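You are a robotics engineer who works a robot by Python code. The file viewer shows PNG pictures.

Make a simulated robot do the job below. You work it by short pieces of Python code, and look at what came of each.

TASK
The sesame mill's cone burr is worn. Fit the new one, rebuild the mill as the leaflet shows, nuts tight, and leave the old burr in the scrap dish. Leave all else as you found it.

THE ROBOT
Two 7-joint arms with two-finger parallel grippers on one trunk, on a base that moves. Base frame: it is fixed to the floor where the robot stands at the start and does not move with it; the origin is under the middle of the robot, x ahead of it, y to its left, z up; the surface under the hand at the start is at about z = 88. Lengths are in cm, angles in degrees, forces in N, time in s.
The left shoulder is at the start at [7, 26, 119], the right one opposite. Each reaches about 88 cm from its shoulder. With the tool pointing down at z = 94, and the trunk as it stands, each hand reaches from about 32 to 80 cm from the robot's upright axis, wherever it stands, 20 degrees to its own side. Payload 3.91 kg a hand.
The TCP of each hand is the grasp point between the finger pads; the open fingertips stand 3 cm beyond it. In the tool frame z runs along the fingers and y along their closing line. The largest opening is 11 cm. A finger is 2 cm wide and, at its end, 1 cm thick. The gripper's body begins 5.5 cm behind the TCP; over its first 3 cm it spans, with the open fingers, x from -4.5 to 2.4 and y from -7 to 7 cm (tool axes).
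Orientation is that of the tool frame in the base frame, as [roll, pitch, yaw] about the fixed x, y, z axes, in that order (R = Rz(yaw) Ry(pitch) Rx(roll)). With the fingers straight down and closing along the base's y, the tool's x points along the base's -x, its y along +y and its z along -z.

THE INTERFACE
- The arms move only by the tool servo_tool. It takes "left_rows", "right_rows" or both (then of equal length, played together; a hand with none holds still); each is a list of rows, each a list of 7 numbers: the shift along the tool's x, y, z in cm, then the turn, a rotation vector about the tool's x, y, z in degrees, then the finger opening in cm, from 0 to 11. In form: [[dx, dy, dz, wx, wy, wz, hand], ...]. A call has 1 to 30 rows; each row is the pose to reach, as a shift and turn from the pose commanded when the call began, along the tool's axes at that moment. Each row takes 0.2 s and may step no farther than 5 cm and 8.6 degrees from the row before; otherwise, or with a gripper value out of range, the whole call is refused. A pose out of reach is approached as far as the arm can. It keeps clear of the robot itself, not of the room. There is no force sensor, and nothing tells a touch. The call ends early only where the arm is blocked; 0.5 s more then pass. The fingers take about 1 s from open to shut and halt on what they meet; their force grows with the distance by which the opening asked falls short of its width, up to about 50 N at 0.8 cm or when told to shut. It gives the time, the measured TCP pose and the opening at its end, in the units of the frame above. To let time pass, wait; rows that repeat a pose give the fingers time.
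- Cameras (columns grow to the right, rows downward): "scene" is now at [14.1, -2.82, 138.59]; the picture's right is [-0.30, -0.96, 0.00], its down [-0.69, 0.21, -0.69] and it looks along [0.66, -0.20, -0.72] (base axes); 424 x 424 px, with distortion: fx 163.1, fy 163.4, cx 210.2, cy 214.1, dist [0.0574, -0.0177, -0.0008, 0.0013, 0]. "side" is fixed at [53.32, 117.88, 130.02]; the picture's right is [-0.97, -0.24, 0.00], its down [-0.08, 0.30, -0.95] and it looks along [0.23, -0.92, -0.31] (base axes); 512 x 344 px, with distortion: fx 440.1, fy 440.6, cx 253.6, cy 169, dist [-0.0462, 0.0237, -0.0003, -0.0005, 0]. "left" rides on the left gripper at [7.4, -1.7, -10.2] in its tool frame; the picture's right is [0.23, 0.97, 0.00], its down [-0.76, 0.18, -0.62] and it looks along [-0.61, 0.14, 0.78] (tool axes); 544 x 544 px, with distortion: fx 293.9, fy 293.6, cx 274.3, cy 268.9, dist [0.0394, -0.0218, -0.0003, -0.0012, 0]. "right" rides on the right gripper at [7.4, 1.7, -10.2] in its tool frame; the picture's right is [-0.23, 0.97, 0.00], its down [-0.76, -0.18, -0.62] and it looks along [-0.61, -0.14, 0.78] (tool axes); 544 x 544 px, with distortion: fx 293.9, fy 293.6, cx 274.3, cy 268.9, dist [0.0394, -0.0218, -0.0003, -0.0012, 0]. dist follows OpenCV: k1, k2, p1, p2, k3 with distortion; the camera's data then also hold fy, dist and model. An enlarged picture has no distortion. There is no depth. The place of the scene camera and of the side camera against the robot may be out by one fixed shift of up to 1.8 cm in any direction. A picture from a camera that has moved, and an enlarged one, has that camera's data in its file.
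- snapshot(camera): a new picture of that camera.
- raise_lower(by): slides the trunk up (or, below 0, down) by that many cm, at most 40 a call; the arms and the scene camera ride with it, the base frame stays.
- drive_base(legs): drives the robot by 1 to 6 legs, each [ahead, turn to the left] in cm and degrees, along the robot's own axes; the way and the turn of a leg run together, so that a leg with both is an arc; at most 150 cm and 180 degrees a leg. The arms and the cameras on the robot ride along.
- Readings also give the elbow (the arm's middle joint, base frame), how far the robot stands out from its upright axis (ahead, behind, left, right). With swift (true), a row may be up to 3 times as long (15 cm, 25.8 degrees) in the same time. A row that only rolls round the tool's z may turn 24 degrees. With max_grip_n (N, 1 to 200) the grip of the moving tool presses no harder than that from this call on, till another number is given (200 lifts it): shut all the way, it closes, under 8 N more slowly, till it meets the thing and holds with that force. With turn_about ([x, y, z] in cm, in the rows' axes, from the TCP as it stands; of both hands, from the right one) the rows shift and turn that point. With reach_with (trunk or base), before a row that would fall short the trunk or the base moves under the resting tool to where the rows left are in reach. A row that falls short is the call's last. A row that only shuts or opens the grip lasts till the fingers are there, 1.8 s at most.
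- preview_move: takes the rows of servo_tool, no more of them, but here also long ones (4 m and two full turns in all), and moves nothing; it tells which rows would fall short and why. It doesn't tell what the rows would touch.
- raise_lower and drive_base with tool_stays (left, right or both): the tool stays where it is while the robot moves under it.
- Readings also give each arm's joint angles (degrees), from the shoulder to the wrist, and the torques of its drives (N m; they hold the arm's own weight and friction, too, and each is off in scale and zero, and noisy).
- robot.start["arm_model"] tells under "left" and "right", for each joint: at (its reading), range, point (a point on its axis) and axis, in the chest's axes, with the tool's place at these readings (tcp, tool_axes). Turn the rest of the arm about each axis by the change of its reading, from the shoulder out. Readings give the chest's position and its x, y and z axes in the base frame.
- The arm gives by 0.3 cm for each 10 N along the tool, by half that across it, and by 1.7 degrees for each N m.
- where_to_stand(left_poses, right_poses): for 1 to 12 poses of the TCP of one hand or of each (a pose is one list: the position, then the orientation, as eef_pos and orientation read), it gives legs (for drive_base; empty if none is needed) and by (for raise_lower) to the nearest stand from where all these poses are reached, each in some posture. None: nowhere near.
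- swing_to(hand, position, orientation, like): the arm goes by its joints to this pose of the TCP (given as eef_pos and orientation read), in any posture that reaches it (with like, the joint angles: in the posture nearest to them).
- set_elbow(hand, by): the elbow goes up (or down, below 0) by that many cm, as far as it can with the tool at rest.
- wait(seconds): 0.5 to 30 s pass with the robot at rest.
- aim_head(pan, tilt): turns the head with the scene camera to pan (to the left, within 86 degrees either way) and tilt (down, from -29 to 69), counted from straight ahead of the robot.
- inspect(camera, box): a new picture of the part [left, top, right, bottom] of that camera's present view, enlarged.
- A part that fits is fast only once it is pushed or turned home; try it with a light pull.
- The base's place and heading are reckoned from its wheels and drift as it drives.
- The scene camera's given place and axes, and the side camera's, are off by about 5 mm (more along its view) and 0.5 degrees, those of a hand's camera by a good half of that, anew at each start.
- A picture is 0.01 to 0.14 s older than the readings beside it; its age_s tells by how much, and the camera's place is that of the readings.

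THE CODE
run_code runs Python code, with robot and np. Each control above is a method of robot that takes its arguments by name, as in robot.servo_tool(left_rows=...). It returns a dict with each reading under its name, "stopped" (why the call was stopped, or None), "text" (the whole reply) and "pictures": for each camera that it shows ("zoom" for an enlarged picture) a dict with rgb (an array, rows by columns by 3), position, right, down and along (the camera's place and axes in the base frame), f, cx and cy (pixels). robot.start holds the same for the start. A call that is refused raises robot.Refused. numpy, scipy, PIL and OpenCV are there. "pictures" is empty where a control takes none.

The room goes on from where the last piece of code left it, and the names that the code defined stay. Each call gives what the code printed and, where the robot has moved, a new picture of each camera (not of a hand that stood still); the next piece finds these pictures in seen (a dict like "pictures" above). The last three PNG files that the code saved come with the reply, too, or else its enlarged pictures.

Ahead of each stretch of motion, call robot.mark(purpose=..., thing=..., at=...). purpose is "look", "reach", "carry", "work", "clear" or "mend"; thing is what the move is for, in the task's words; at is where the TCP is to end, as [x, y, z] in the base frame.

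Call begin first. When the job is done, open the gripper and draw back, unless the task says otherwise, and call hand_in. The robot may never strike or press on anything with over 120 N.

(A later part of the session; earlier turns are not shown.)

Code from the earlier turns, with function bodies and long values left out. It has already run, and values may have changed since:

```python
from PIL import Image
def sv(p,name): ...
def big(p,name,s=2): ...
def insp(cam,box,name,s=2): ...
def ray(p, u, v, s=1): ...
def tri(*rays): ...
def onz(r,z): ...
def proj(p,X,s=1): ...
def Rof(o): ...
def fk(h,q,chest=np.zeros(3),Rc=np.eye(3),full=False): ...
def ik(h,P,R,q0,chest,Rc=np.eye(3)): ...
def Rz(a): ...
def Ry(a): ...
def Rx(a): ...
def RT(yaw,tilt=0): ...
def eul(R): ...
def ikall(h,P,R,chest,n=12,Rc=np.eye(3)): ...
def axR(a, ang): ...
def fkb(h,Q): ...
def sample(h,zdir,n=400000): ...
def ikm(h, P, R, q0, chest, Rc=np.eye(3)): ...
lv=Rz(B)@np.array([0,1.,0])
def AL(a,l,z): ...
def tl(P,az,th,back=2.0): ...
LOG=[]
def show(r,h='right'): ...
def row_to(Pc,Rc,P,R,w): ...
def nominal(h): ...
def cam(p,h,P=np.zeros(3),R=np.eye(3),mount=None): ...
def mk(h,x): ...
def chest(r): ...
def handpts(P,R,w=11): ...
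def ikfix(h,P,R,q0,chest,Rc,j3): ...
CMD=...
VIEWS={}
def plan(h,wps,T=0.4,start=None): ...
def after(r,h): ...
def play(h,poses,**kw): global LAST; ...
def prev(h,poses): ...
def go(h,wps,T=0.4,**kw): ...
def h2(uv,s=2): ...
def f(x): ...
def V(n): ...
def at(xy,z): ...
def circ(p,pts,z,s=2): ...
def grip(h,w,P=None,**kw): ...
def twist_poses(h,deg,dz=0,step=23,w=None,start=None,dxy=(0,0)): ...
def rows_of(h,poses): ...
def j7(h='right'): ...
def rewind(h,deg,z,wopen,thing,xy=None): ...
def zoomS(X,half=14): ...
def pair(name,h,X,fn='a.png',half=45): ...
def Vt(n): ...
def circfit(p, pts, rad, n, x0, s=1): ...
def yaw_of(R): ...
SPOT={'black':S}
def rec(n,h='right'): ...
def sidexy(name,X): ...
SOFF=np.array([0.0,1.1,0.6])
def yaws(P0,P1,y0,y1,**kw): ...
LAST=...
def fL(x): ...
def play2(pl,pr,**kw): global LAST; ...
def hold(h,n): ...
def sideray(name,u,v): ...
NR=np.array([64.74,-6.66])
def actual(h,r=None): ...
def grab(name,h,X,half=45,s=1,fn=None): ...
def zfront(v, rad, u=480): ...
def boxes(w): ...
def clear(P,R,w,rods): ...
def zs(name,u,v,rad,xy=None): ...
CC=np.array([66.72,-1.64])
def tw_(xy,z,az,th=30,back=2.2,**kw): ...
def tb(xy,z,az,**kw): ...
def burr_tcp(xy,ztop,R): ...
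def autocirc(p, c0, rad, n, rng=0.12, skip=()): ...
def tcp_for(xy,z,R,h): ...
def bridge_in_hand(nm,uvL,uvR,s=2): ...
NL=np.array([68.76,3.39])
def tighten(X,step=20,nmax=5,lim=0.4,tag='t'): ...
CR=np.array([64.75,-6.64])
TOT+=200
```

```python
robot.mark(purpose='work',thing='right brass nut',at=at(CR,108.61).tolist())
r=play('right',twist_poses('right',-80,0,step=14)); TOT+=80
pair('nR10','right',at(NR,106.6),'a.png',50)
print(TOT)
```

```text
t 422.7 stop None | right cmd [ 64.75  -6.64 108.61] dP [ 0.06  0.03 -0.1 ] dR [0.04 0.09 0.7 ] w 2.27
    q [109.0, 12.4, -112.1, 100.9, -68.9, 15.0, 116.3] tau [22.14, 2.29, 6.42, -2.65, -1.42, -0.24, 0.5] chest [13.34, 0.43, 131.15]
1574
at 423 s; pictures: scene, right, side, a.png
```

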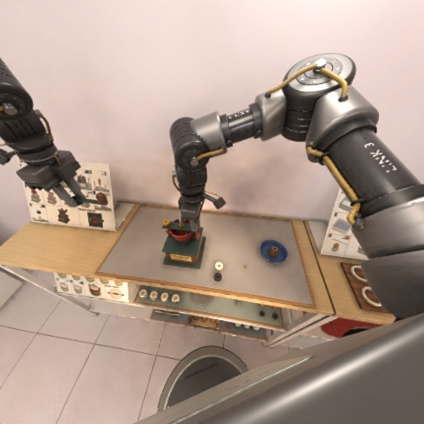

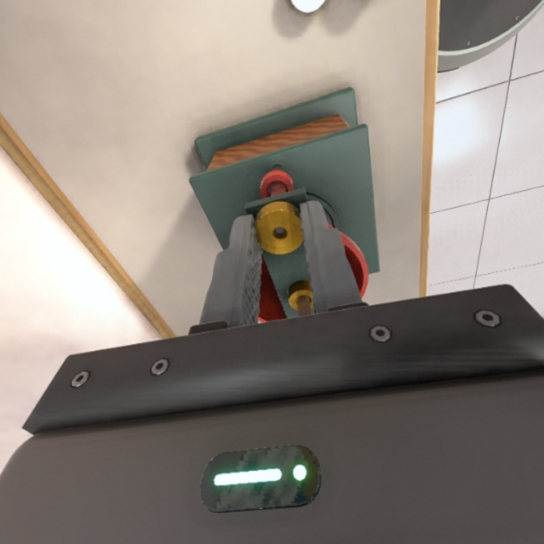

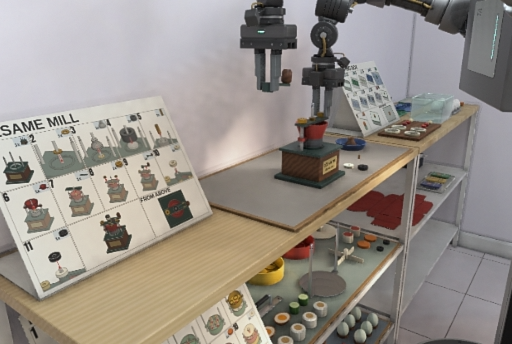

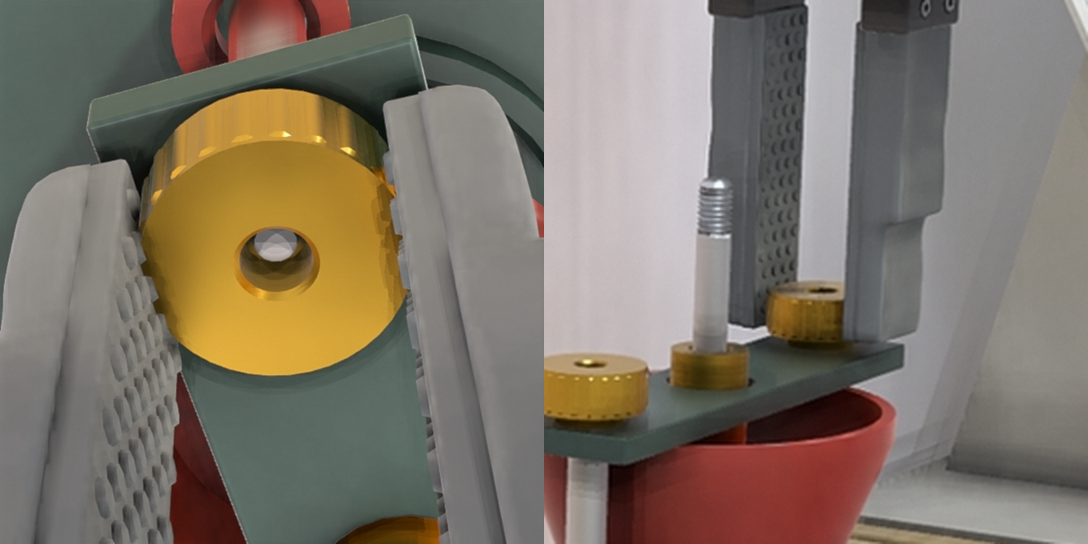

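```python
P0=CMD['right'][0].copy(); S=SPOT['spacer']; y0=yaw_of(CMD['right'][1]); print(y0)
robot.mark(purpose='clear',thing='right brass nut',at=at(P0[:2],111.5).tolist())
grip('right',3.8)
robot.mark(purpose='reach',thing='white spacer',at=at(S,94.8).tolist())
A=at(P0[:2]+[-0.3,-0.5],111.8); Bp=at(S+np.array([0.5,-0.3]),112.0); C=at(S,94.8)
wps=[dict(P=at(P0[:2],110.2),v=12)]+yaws(at(P0[:2],110.2),A,y0,y0+35,v=14)+yaws(A,Bp,y0+35,235,v=20,w=4.2)+yaws(Bp,at(S,98.5),235,336,v=20)+[dict(P=C,v=12)]
ps=plan('right',wps)
rods=[(CC,105,109.8,0.4),(NR,105,106.5,1.2),(CC,98,104.5,4.6),(np.array(NR)-0.8*lv[:2],98,105.3,1.6)]
for q in ps: print(np.round(q[0],1),round(yaw_of(q[1])),clear(q[0],q[1],q[2],rods))
prev('right',ps)
```

```text
64.0
t 423.9 stop None | right cmd [ 64.75  -6.64 108.61] dP [ 0.04 -0.13  0.04] dR [ 0.18  0.14 -0.1 ] w 3.79
    q [109.1, 12.6, -112.1, 100.8, -69.0, 15.2, 116.6] tau [20.84, -0.05, 7.13, -1.41, -0.17, 0.12, 0.01] chest [13.33, 0.39, 131.16]
[ 64.7  -6.7 109.2] 65 [np.float64(4.11), np.float64(0.7), np.float64(0.35), np.float64(0.46)]
[ 64.7  -6.8 110.3] 74 [np.float64(4.18), np.float64(0.83), np.float64(0.89), np.float64(1.14)]
[ 64.4  -7.1 111.4] 92 [np.float64(4.01), np.float64(1.19), np.float64(1.26), np.float64(1.97)]
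[ 63.6  -7.9 111.8] 114 [np.float64(3.78), np.float64(1.12), np.float64(1.38), np.float64(2.02)]
[ 62.4  -8.8 111.9] 135 [np.float64(4.65), np.float64(1.16), np.float64(2.16), np.float64(1.95)]
[ 61.3  -9.9 111.9] 156 [np.float64(6.06), np.float64(1.62), np.float64(3.36), np.float64(2.12)]
[ 60.1 -10.9 111.9] 178 [np.float64(7.64), np.float64(3.23), np.float64(4.76), np.float64(3.27)]
[ 58.9 -11.9 111.9] -161 [np.float64(10.01), np.float64(5.51), np.float64(6.83), np.float64(5.18)]
[ 57.7 -12.8 111.9] -140 [np.float64(11.98), np.float64(7.69), np.float64(9.21), np.float64(7.04)]
[ 57.  -13.4 110.7] -118 [np.float64(10.93), np.float64(7.51), np.float64(9.73), np.float64(6.59)]
[ 56.7 -13.5 108.2] -97 [np.float64(9.24), np.float64(6.45), np.float64(8.54), np.float64(5.47)]
[ 56.6 -13.4 105.4] -76 [np.float64(8.33), np.float64(4.31), np.float64(6.16), np.float64(4.53)]
[ 56.5 -13.4 102.5] -54 [np.float64(7.82), np.float64(2.71), np.float64(4.35), np.float64(2.4)]
[ 56.4 -13.3  99.7] -35 [np.float64(8.08), np.float64(2.08), np.float64(3.91), np.float64(0.97)]
[ 56.4 -13.3  97.2] -25 [np.float64(7.8), np.float64(2.27), np.float64(3.6), np.float64(1.36)]
[ 56.4 -13.3  95.4] -24 [np.float64(7.8), np.float64(2.39), np.float64(3.59), np.float64(1.47)]
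[ 56.4 -13.3  94.8] -24 [np.float64(7.87), np.float64(2.55), np.float64(3.59), np.float64(1.47)]
preview: every row is in reach
at 424 s; pictures: scene, right, side
```

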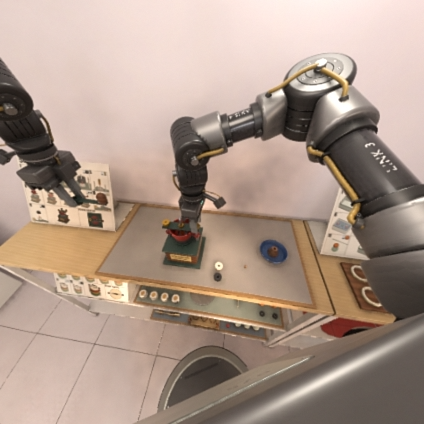

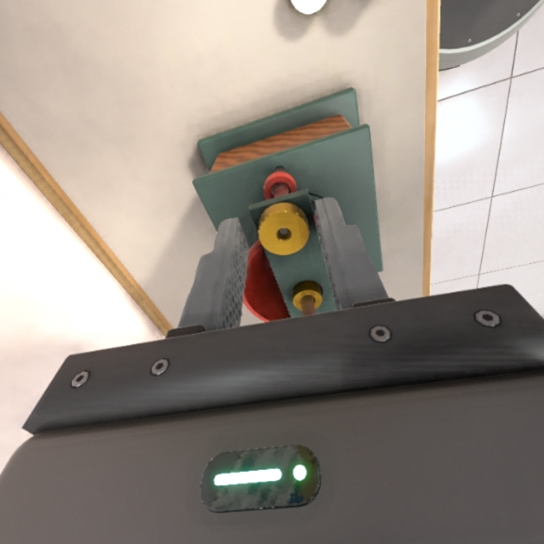

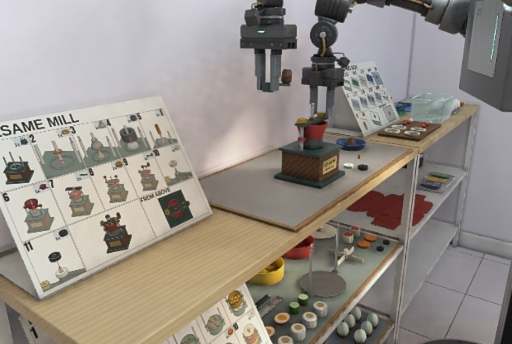

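```python
Bp=at(S+np.array([-0.2,-0.6]),112.0)
wps=[dict(P=at(P0[:2],110.2),v=12)]+yaws(at(P0[:2],110.2),A,y0,y0+35,v=14)+yaws(A,Bp,y0+35,255,v=20,w=4.2)+yaws(Bp,at(S+np.array([-0.1,-0.3]),102.5),255,336,v=20)+[dict(P=C,v=14)]
ps=plan('right',wps)
print(np.min([clear(q[0],q[1],q[2],rods) for q in ps[3:]],axis=0))
t=prev('right',ps); assert 'short' not in t
play('right',ps,swift=True)
X=at(S,89.5)
p=grab('sp1','right',X,60,1.5,'a.png')
print(proj(p,X,1.5), actual('right')[0])
```

```text
[3.72 1.12 1.35 1.47]
preview: every row is in reach
t 427.9 stop None | right cmd [ 56.36 -13.28  94.8 ] dP [ 0.1  -0.13 -0.08] dR [-0.17 -0.14  0.1 ] w 4.16
    q [99.2, 17.3, -127.9, 118.2, -54.9, -7.9, -147.4] tau [18.26, 0.24, 5.9, 1.6, -0.06, 0.02, 0.0] chest [13.42, 0.43, 131.21]
[[413.21 400.65]] [ 56.44 -13.38  94.74]
at 428 s; pictures: scene, right, side, a.png
```

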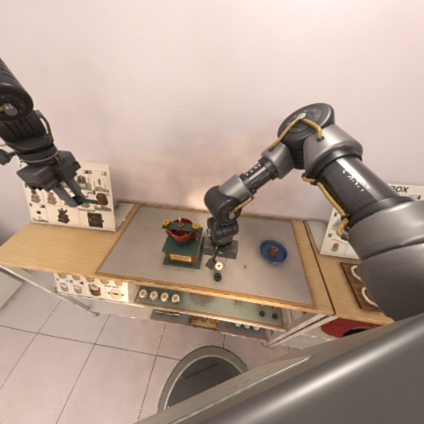

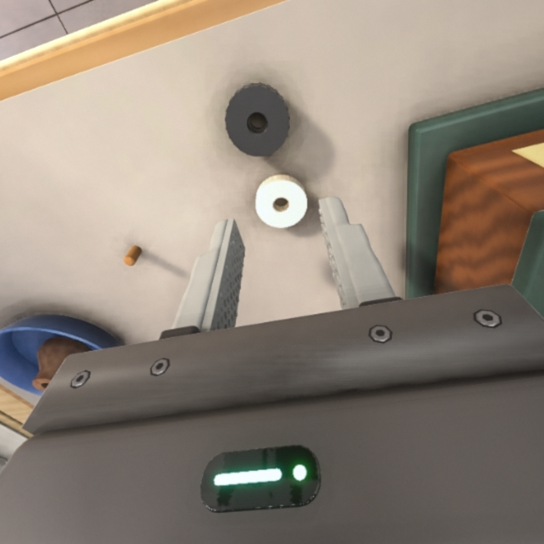

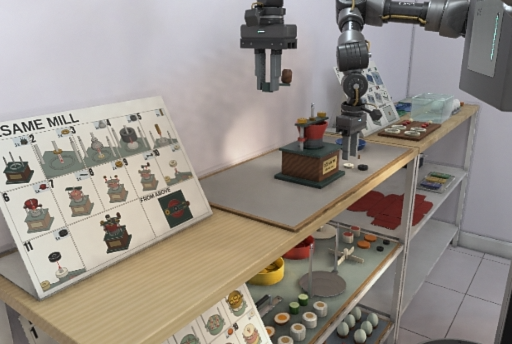

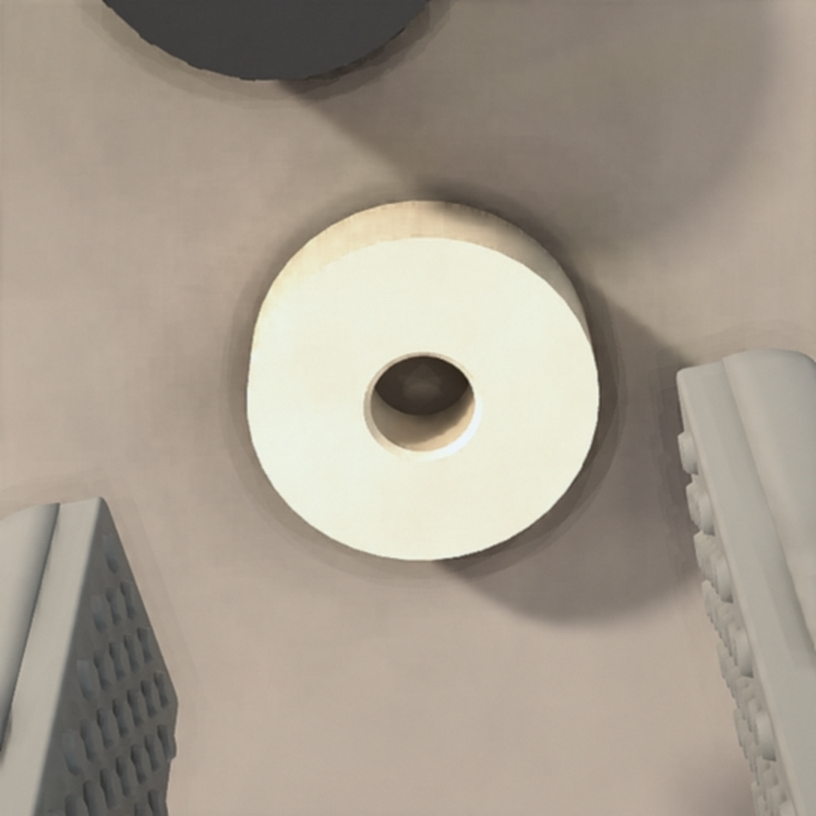

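```python
c=onz(ray(p,423,406,1.5),89.5); print(c)
tgt=at(c[:2]-np.array([0.05,-0.12]),92.05)
robot.mark(purpose='reach',thing='white spacer',at=tgt.tolist())
go('right',[dict(P=tgt,v=8)])
r=grip('right',0,max_grip_n=25)
P,R=actual('right')
p=grab('sp2','right',at(c[:2],89.5),50,1.5,'a.png')
print(P, proj(p,at(P[:2],89.5),1.5))
```

```text
[ 56.45 -13.24  89.5 ]
preview: every row is in reach
t 429.1 stop None | right cmd [ 56.4  -13.12  92.05] dP [ 0.01 -0.1  -0.14] dR [-0.17 -0.14  0.1 ] w 4.16
    q [95.4, 16.7, -128.9, 115.0, -53.7, -10.2, -149.6] tau [18.96, 0.18, 6.16, 1.71, -0.09, 0.01, 0.03] chest [13.42, 0.44, 131.21]
t 430.0 stop None | right cmd [ 56.4  -13.12  92.05] dP [ 0.02 -0.07 -0.1 ] dR [-0.17 -0.14  0.1 ] w 2.88
    q [95.4, 16.7, -128.9, 115.0, -53.8, -10.1, -149.6] tau [18.68, 0.06, 5.79, 1.0, -0.04, 0.14, -0.01] chest [13.41, 0.45, 131.21]
[ 56.42 -13.17  91.97] [[423.56 399.18]]
at 430 s; pictures: scene, right, side, a.png
```

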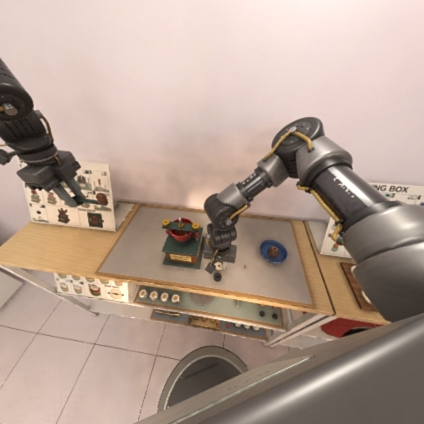

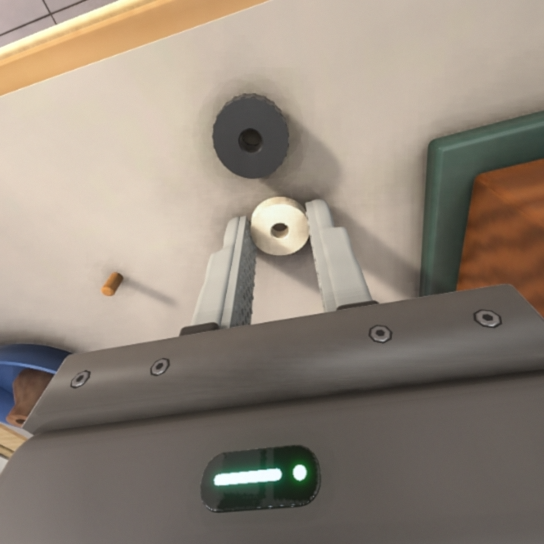

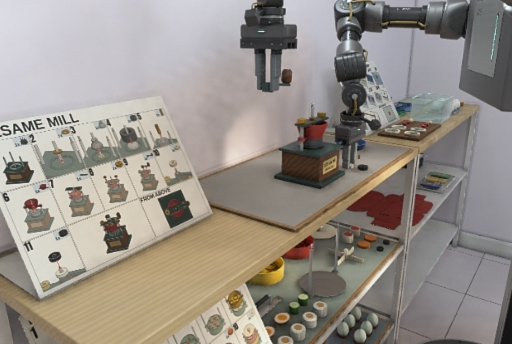

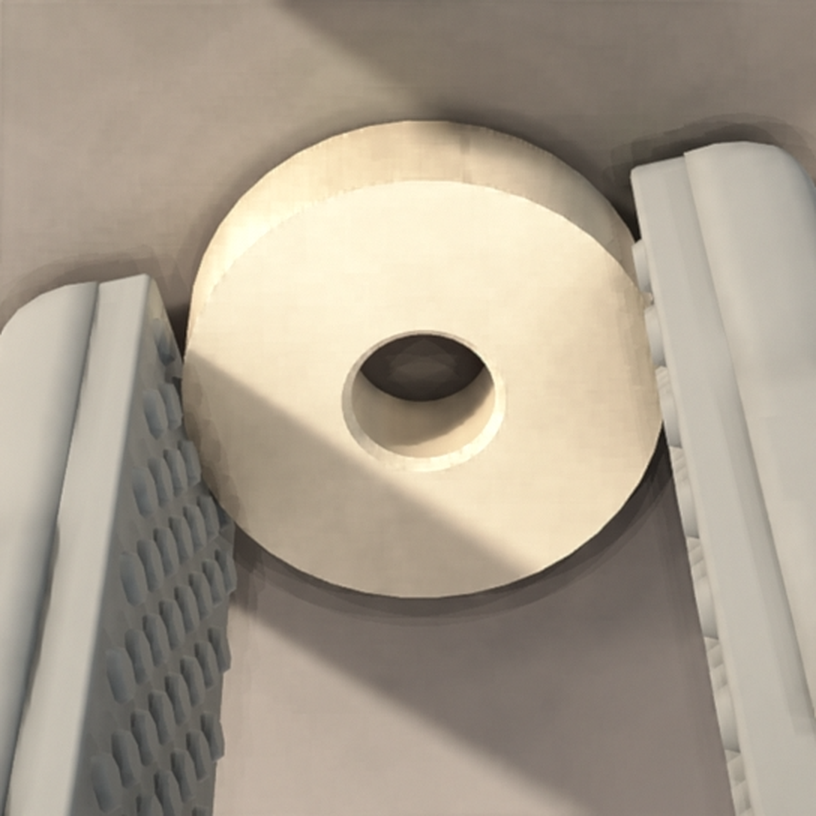

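```python
for n in ['l0','l1','l2','l3']:
    print(n,VIEWS[n]['h'],VIEWS[n]['P'],round(yaw_of(VIEWS[n]['R'])))
PL=actual('left')[0]
pair('cr0','left',PL-np.array([0,0,1.5]),'a.png',70)
ims=[np.asarray(VIEWS[n]['rgb']) for n in ['l1','l2','l3']]
Image.fromarray(np.hstack(ims)).save('b.png')
s3=robot.snapshot(camera='left')['pictures']['left']; big(s3,'c.png',1.5)
```

```text
l0 left [ 57.23   9.55 124.76] -91
l1 left [ 66.6  -1.6 114.5] -112
l2 left [ 66.58  -1.53 109.35] -112
l3 left [ 73.35  26.23 120.  ] -112
at 430 s; pictures: a.png, b.png, c.png
```

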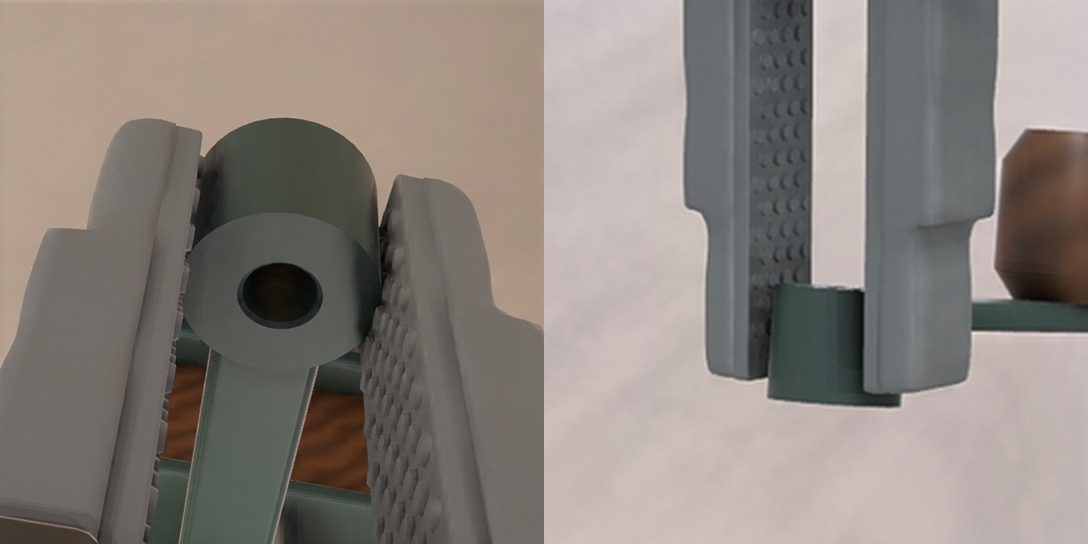

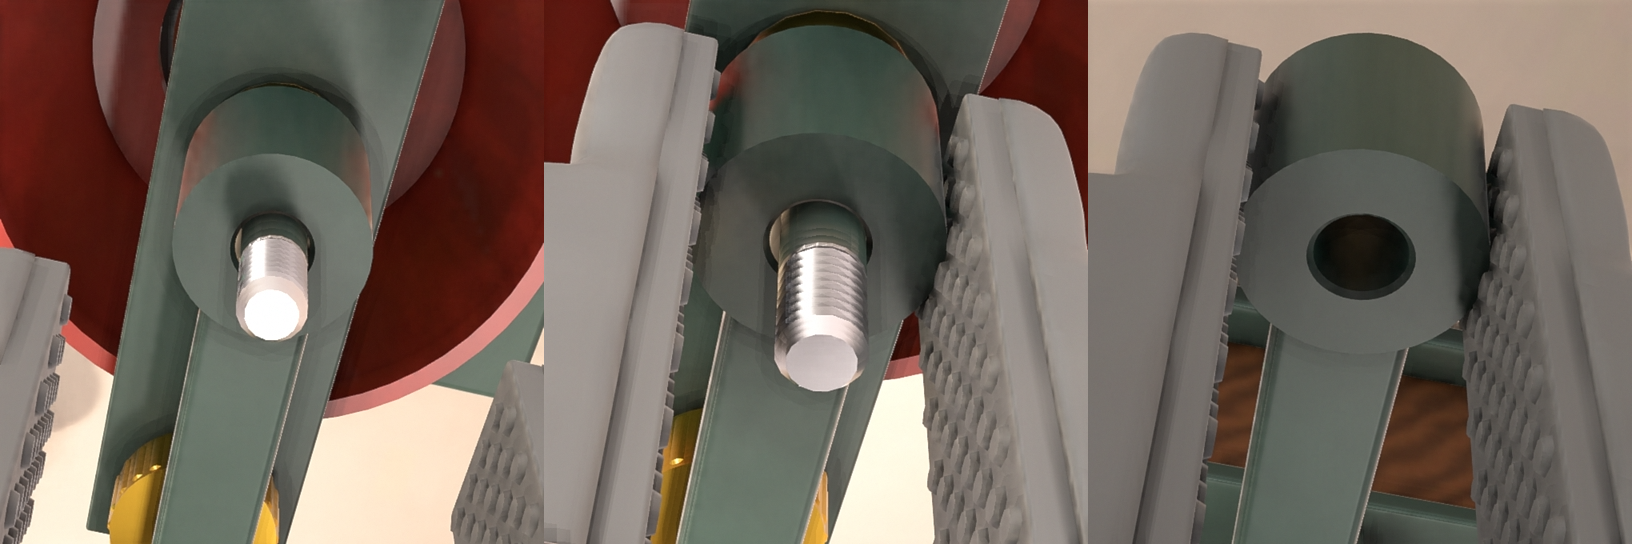

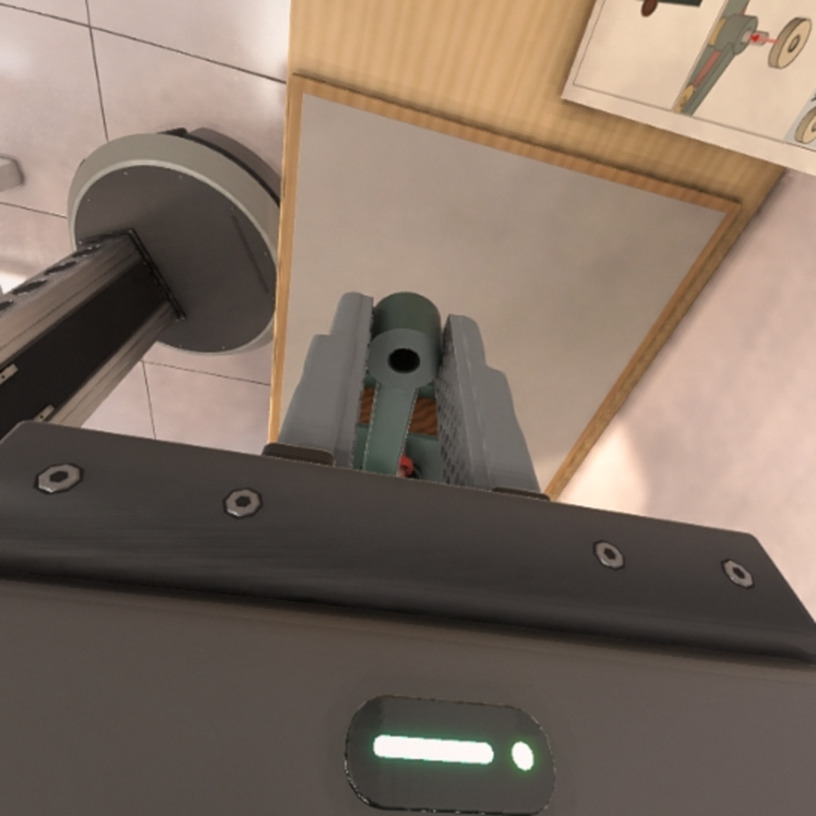

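```python
p3=VIEWS['l3']; print(p3['f'],VIEWS['cr0']['f'])
PL=actual('left')[0]
p=grab('cr1','left',PL-np.array([0,0,1.9]),45,2,'a.png')
u,v=proj(robot.start['pictures']['side'],PL+np.array([-1.5,-3,-1.5])+SOFF)[0]
q=robot.inspect(camera='side',box=[int(u-43),int(v-29),int(u+43),int(v+29)])['pictures']['zoom']; big(q,'b.png',3); qS=q
print(actual('left'), LAST['left_orientation'])
```

```text
1455.4 1145.3
(array([ 73.24,  26.34, 119.94]), array([[ 0.37,  0.93, -0.  ],
       [ 0.93, -0.37,  0.  ],
       [ 0.  , -0.  , -1.  ]])) [-179.9, -0.1, 68.0]
at 430 s; pictures: a.png, b.png
```

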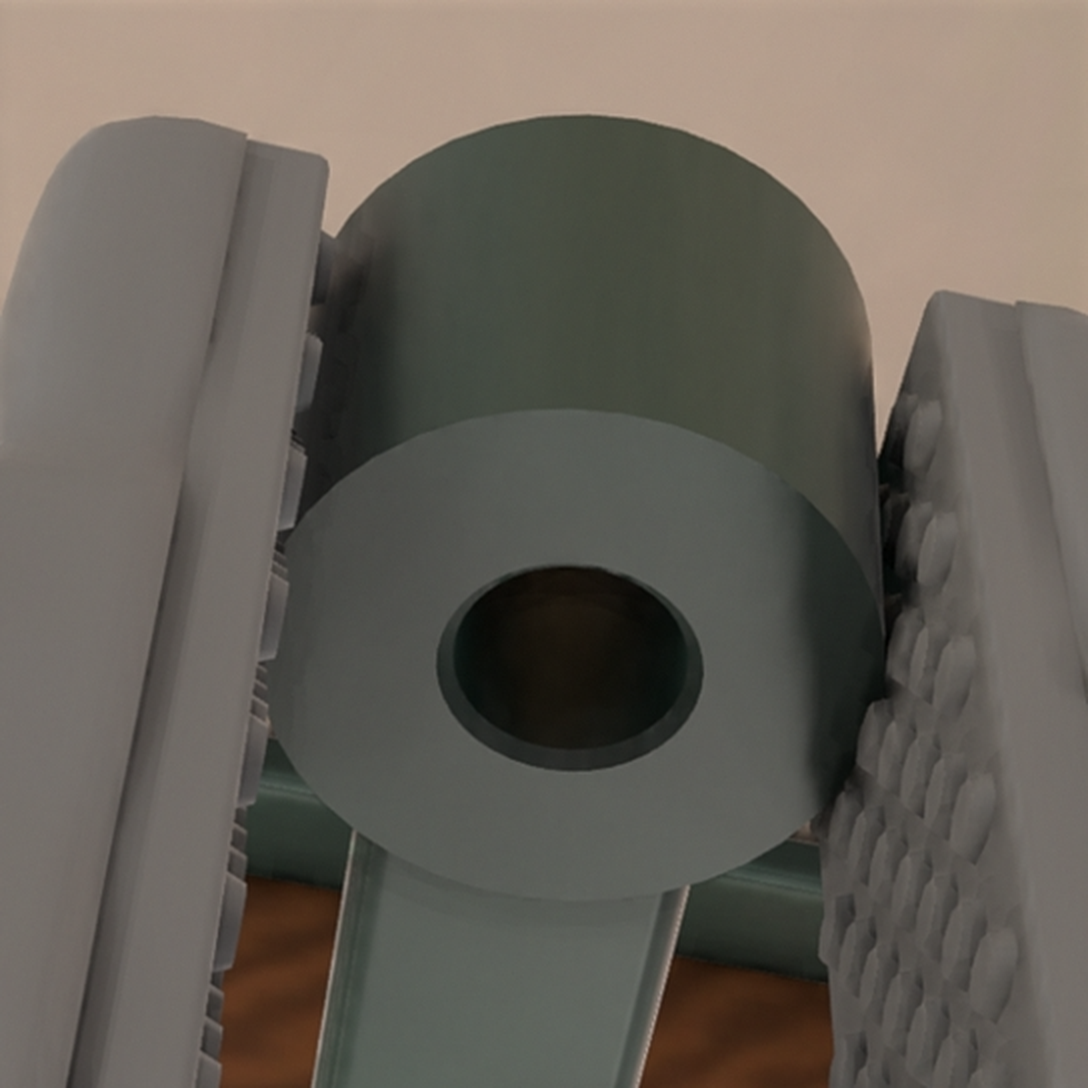

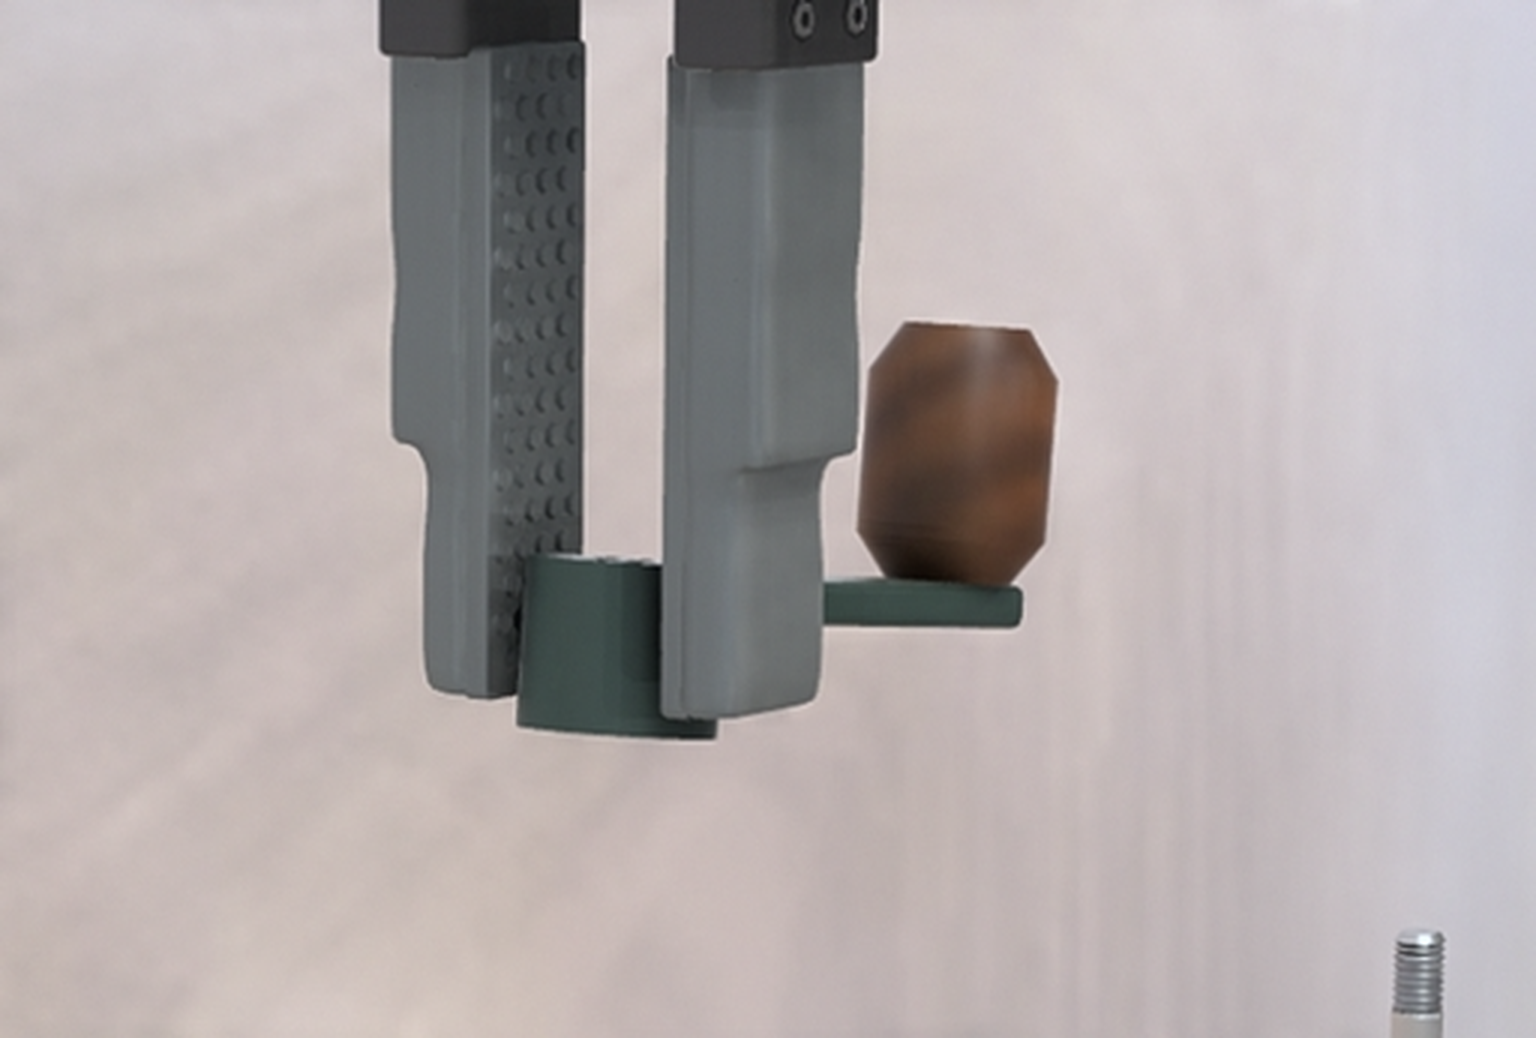

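```python
P,R=actual('left')
qq=dict(qS); qq['position']=np.array(qS['position'])-SOFF
def lean(X,n): 
    a,b=proj(qq,[X,X+n],3); return np.degrees(np.arctan2(b[0]-a[0],a[1]-b[1]))
for th in [0,2,4,5,6,8]:
    n=np.cos(np.radians(th))*np.array([0,0,1.])-np.sin(np.radians(th))*lv
    print(th, round(lean(P-8.5*lv+np.array([0,0,-1]),n),2), round(lean(P+np.array([0,0,-3]),n),2))
print(proj(qq,[P+np.array([0,0,-3.3]),P+np.array([0,0,-1.35])],3))
pt=Vt('cr1')
top=[(290,532),(400,441),(560,408),(700,432),(820,512),(884,640),(850,780),(700,880),(580,900),(450,880),(350,828),(275,725)]
bot=[(340,235),(420,156),(500,124),(590,114),(700,136),(800,202),(860,295)]
for th in [0,2,4,6,8]:
    n=np.array([np.sin(np.radians(th)),0,np.cos(np.radians(th))])
    a=circfit(pt,top,1.2,n,[0,0,1.4],2); b=circfit(pt,bot,1.2,n,[0,0,3.3],2)
    print(th,a,b)
```

```text
0 1.39 0.53
2 2.42 1.65
4 3.46 2.77
5 3.97 3.33
6 4.49 3.88
8 5.51 4.99
[[604.43 711.1 ]
 [605.98 543.29]]
0 (array([-0.46,  0.07,  1.96]), np.float64(0.052)) (array([ 0.07, -0.01,  3.3 ]), np.float64(0.008))
2 (array([-0.37,  0.05,  1.82]), np.float64(0.041)) (array([ 0.03, -0.  ,  3.42]), np.float64(0.007))
4 (array([-0.28,  0.03,  1.66]), np.float64(0.028)) (array([-0.  ,  0.01,  3.54]), np.float64(0.006))
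6 (array([-0.17,  0.01,  1.49]), np.float64(0.013)) (array([-0.04,  0.02,  3.68]), np.float64(0.006))
8 (array([-0.06, -0.02,  1.3 ]), np.float64(0.029)) (array([-0.08,  0.03,  3.81]), np.float64(0.007))
at 430 s; pictures: none, as the robot has not moved
```

```python
def play2(pl,pr,**kw):
    global LAST
    n=max(len(pl),len(pr)); pl=pl+[pl[-1]]*(n-len(pl)); pr=pr+[pr[-1]]*(n-len(pr))
    rl,rr=rows_of('left',pl),rows_of('right',pr)
    t=robot.preview_move(left_rows=rl,right_rows=rr)['text']; print('preview:',t); assert 'short' not in t
    r=robot.servo_tool(left_rows=rl,right_rows=rr,**kw); LAST=r
    for h,q in(('left',pl),('right',pr)):
        CMD[h]=[q[-1][0].copy(),q[-1][1].copy(),q[-1][2]]; after(r,h)
    if r['stopped'] or 'short' in r['text']: print('!!!',r['text'][:600]); raise RuntimeError('stopped')
    return r
hb=np.array([-0.01,0.015,3.58]); RC=RT(-112,-5.5)
SL=np.array([66.66,-1.58])
H=tcp_for(SL,114.1,RC,hb); print(H, RC@hb)
P0=CMD['right'][0].copy(); WAIT=np.array([55.8,-20.0,114.8])
pr=plan('right',[dict(P=at(P0[:2],95),v=12),dict(P=at(P0[:2]+[-0.2,-2.0],104),v=18),dict(P=WAIT,R=RT(-20),v=18)])
pl=plan('left',[dict(P=H+np.array([1.0,4.0,2.6]),R=RC,v=15),dict(P=H+np.array([0,0,1.4]),v=10),dict(P=H,v=6)])
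print(len(pl),len(pr))
robot.mark(purpose='carry',thing='crank',at=H.tolist())
play2(pl,pr)
pair('cr2','left',at(CC,109.5),'a.png',60)
grab('cr2b','left',actual('left')[0]-np.array([0,0,1.9]),45,2,'b.png')
print(actual('left')[0])
```

```text
[ 66.78  -1.25 114.1 ] [-0.12 -0.33 -3.56]
14 10
preview: every row is in reach
t 433.2 stop None | left cmd [ 66.78  -1.25 114.1 ] dP [-0.31  0.18 -0.19] dR [ 0.02 -0.22 -0.08] w 2.31
    q [113.8, -6.8, -112.2, 77.6, -65.0, 30.9, 61.9] tau [22.46, 3.71, 6.37, -2.75, 0.29, 0.22, -0.04] chest [13.32, 0.45, 131.13]
t 433.2 stop None | right cmd [ 55.8 -20.  114.8] dP [-0.12  0.07 -0.22] dR [-0.16 -0.15 -0.3 ] w 2.88
    q [127.4, 32.3, -120.4, 131.8, -63.1, 17.4, -151.3] tau [15.4, -3.3, 6.04, -1.53, -0.11, 0.08, 0.06] chest [13.32, 0.45, 131.13]
[ 66.55  -1.11 113.96]
at 433 s; pictures: scene, right, left, side, a.png, b.png
```

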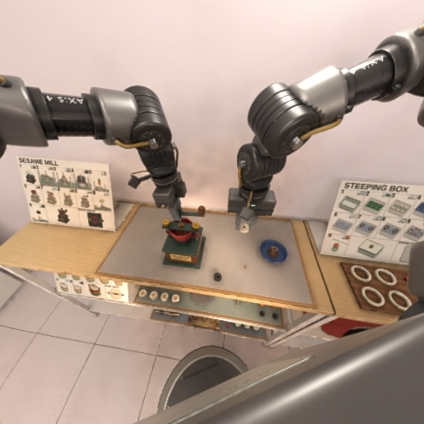

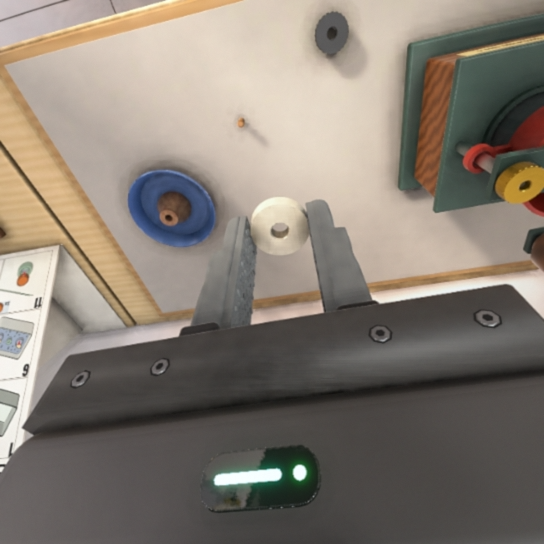

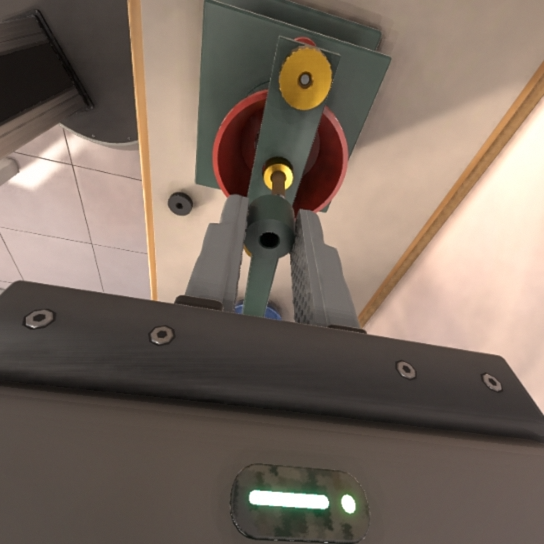

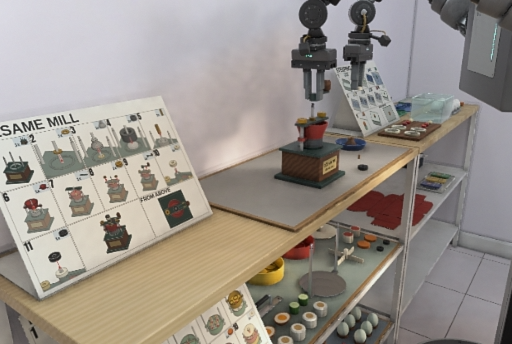

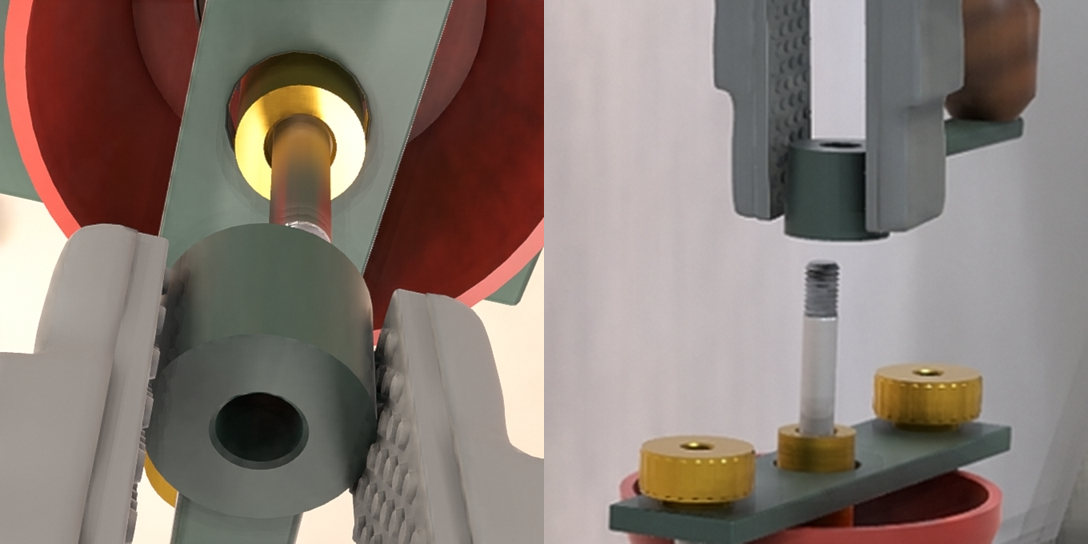

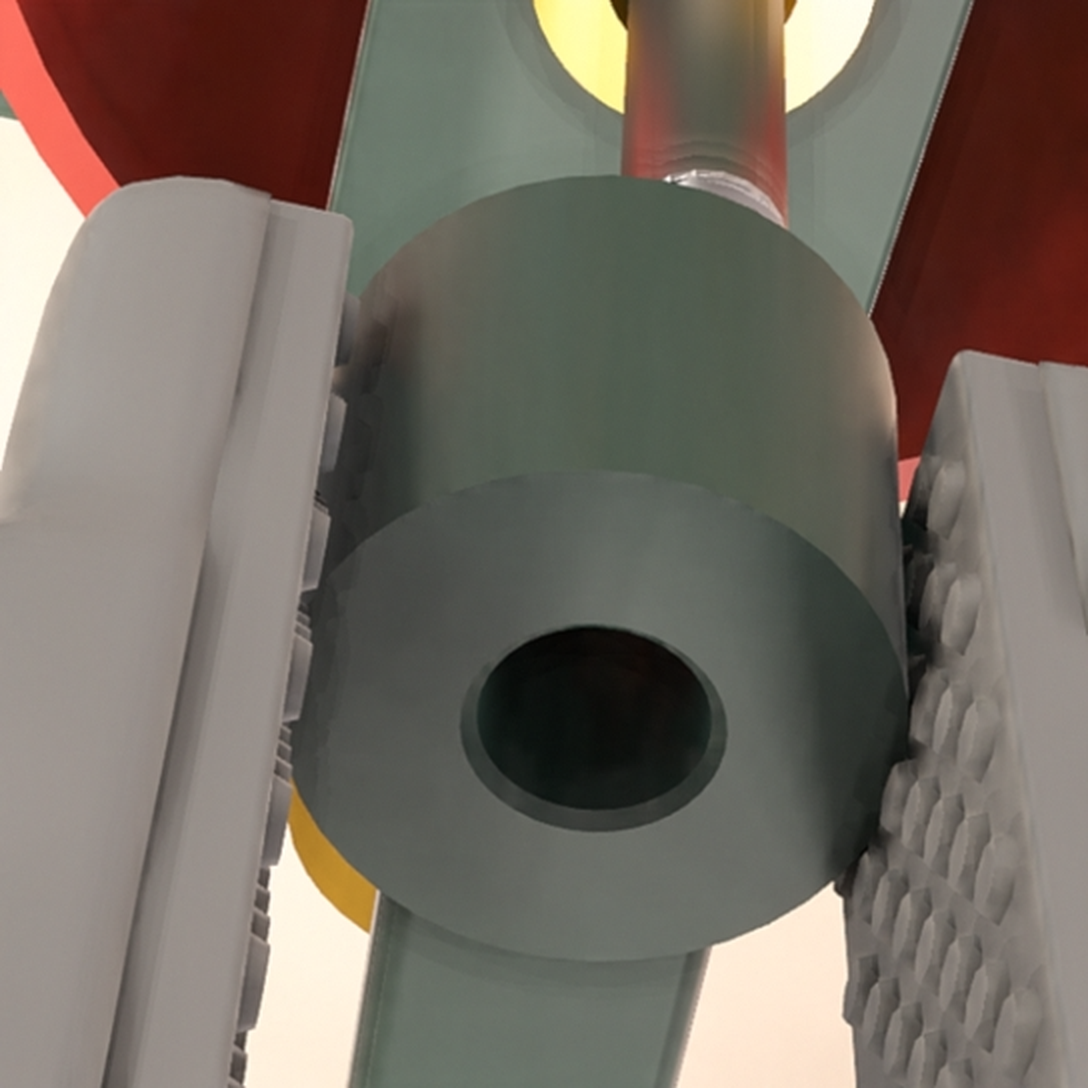

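```python
p=V('cr2'); P,R=actual('left')
pts=[(235,148),(244,112),(270,92),(300,85),(335,93),(360,120),(366,148),(355,180),(335,198),(268,197),(248,180)]
print(circ(p,pts,105.96,1))
print(circfit(p,pts,0.9,[0,0,1],at(CC,106),1))
HB=P+R@hb; print('hub bottom',HB)
print(sidexy('cr2',[HB,at(CC,109.8),at(CC,105.96)]))
# left nut in the left camera
full=cam(seen['left'],'left',P,R); print(onz(ray(full,305,79),106.5),NL)
for l in LOG:
    if abs(l['left_eef_pos'][2]-109.35)<0.4: print(l['t'],l['left_eef_pos'],l['left_gripper_width'])
```

```text
(array([66.77, -1.66]), np.float64(0.899), np.float64(0.022))
(array([ 66.77,  -1.67, 105.95]), np.float64(0.022))
hub bottom [ 66.44  -1.45 110.39]
[[835.52 237.93]
 [822.93 262.25]
 [815.99 429.18]]
[ 68.81   3.4  106.5 ] [68.76  3.39]
81.3 [66.6, -1.6, 109.42] 2.31
at 433 s; pictures: none, as the robot has not moved
```

```python
H2=CMD['left'][0]+np.array([0.32,-0.19,-0.35])
robot.mark(purpose='carry',thing='crank',at=H2.tolist())
go('left',[dict(P=H2,v=3)])
pair('cr3','left',at(CC,109.5),'a.png',60)
P,R=actual('left'); print(P+R@hb)
```

```text
preview: every row is in reach
t 434.2 stop None | left cmd [ 67.1   -1.44 113.75] dP [-0.26  0.27 -0.16] dR [-0.  -0.  -0.2] w 2.31
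    q [113.4, -7.4, -112.8, 76.1, -64.8, 31.2, 61.2] tau [22.92, 3.39, 6.53, -2.39, 0.18, 0.24, -0.06] chest [13.31, 0.42, 131.13]
[ 66.79  -1.57 110.07]
at 434 s; pictures: scene, left, side, a.png
```

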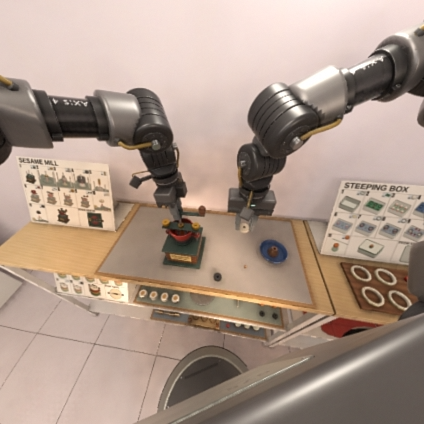

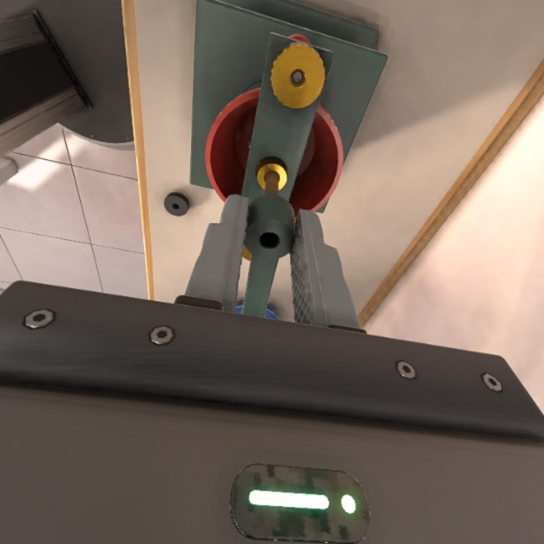

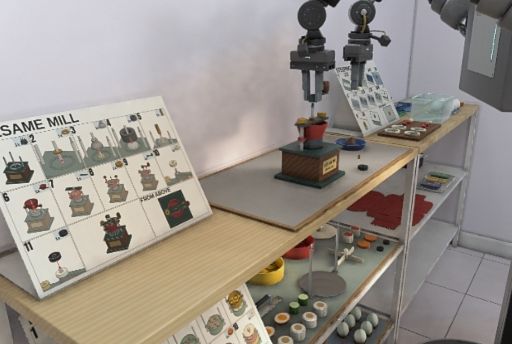

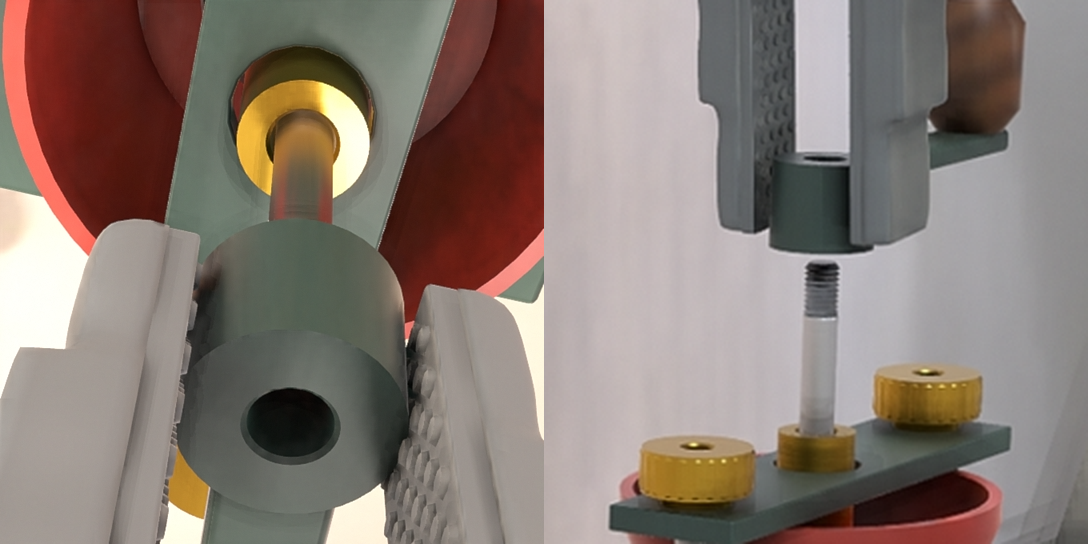

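```python
H3=CMD['left'][0]+np.array([-0.02,-0.05,0]); 
robot.mark(purpose='carry',thing='crank',at=[H3[0],H3[1],109.68])
r=go('left',[dict(P=at(H3[:2],112.65),v=4)])
dz=r['left_eef_pos'][2]-112.65
pair('cr4','left',at(CC,109.5),'b.png',60)
print(dz)
```

```text
preview: every row is in reach
t 435.3 stop None | left cmd [ 67.08  -1.49 112.65] dP [-0.47  0.07 -0.13] dR [ 0.06 -0.13  0.01] w 2.31
    q [112.9, -7.7, -114.4, 76.8, -62.7, 30.8, 62.3] tau [22.36, 4.14, 6.79, -1.83, 0.35, 0.05, -0.04] chest [13.32, 0.44, 131.15]
-0.13000000000000966
at 435 s; pictures: scene, left, side, b.png
```

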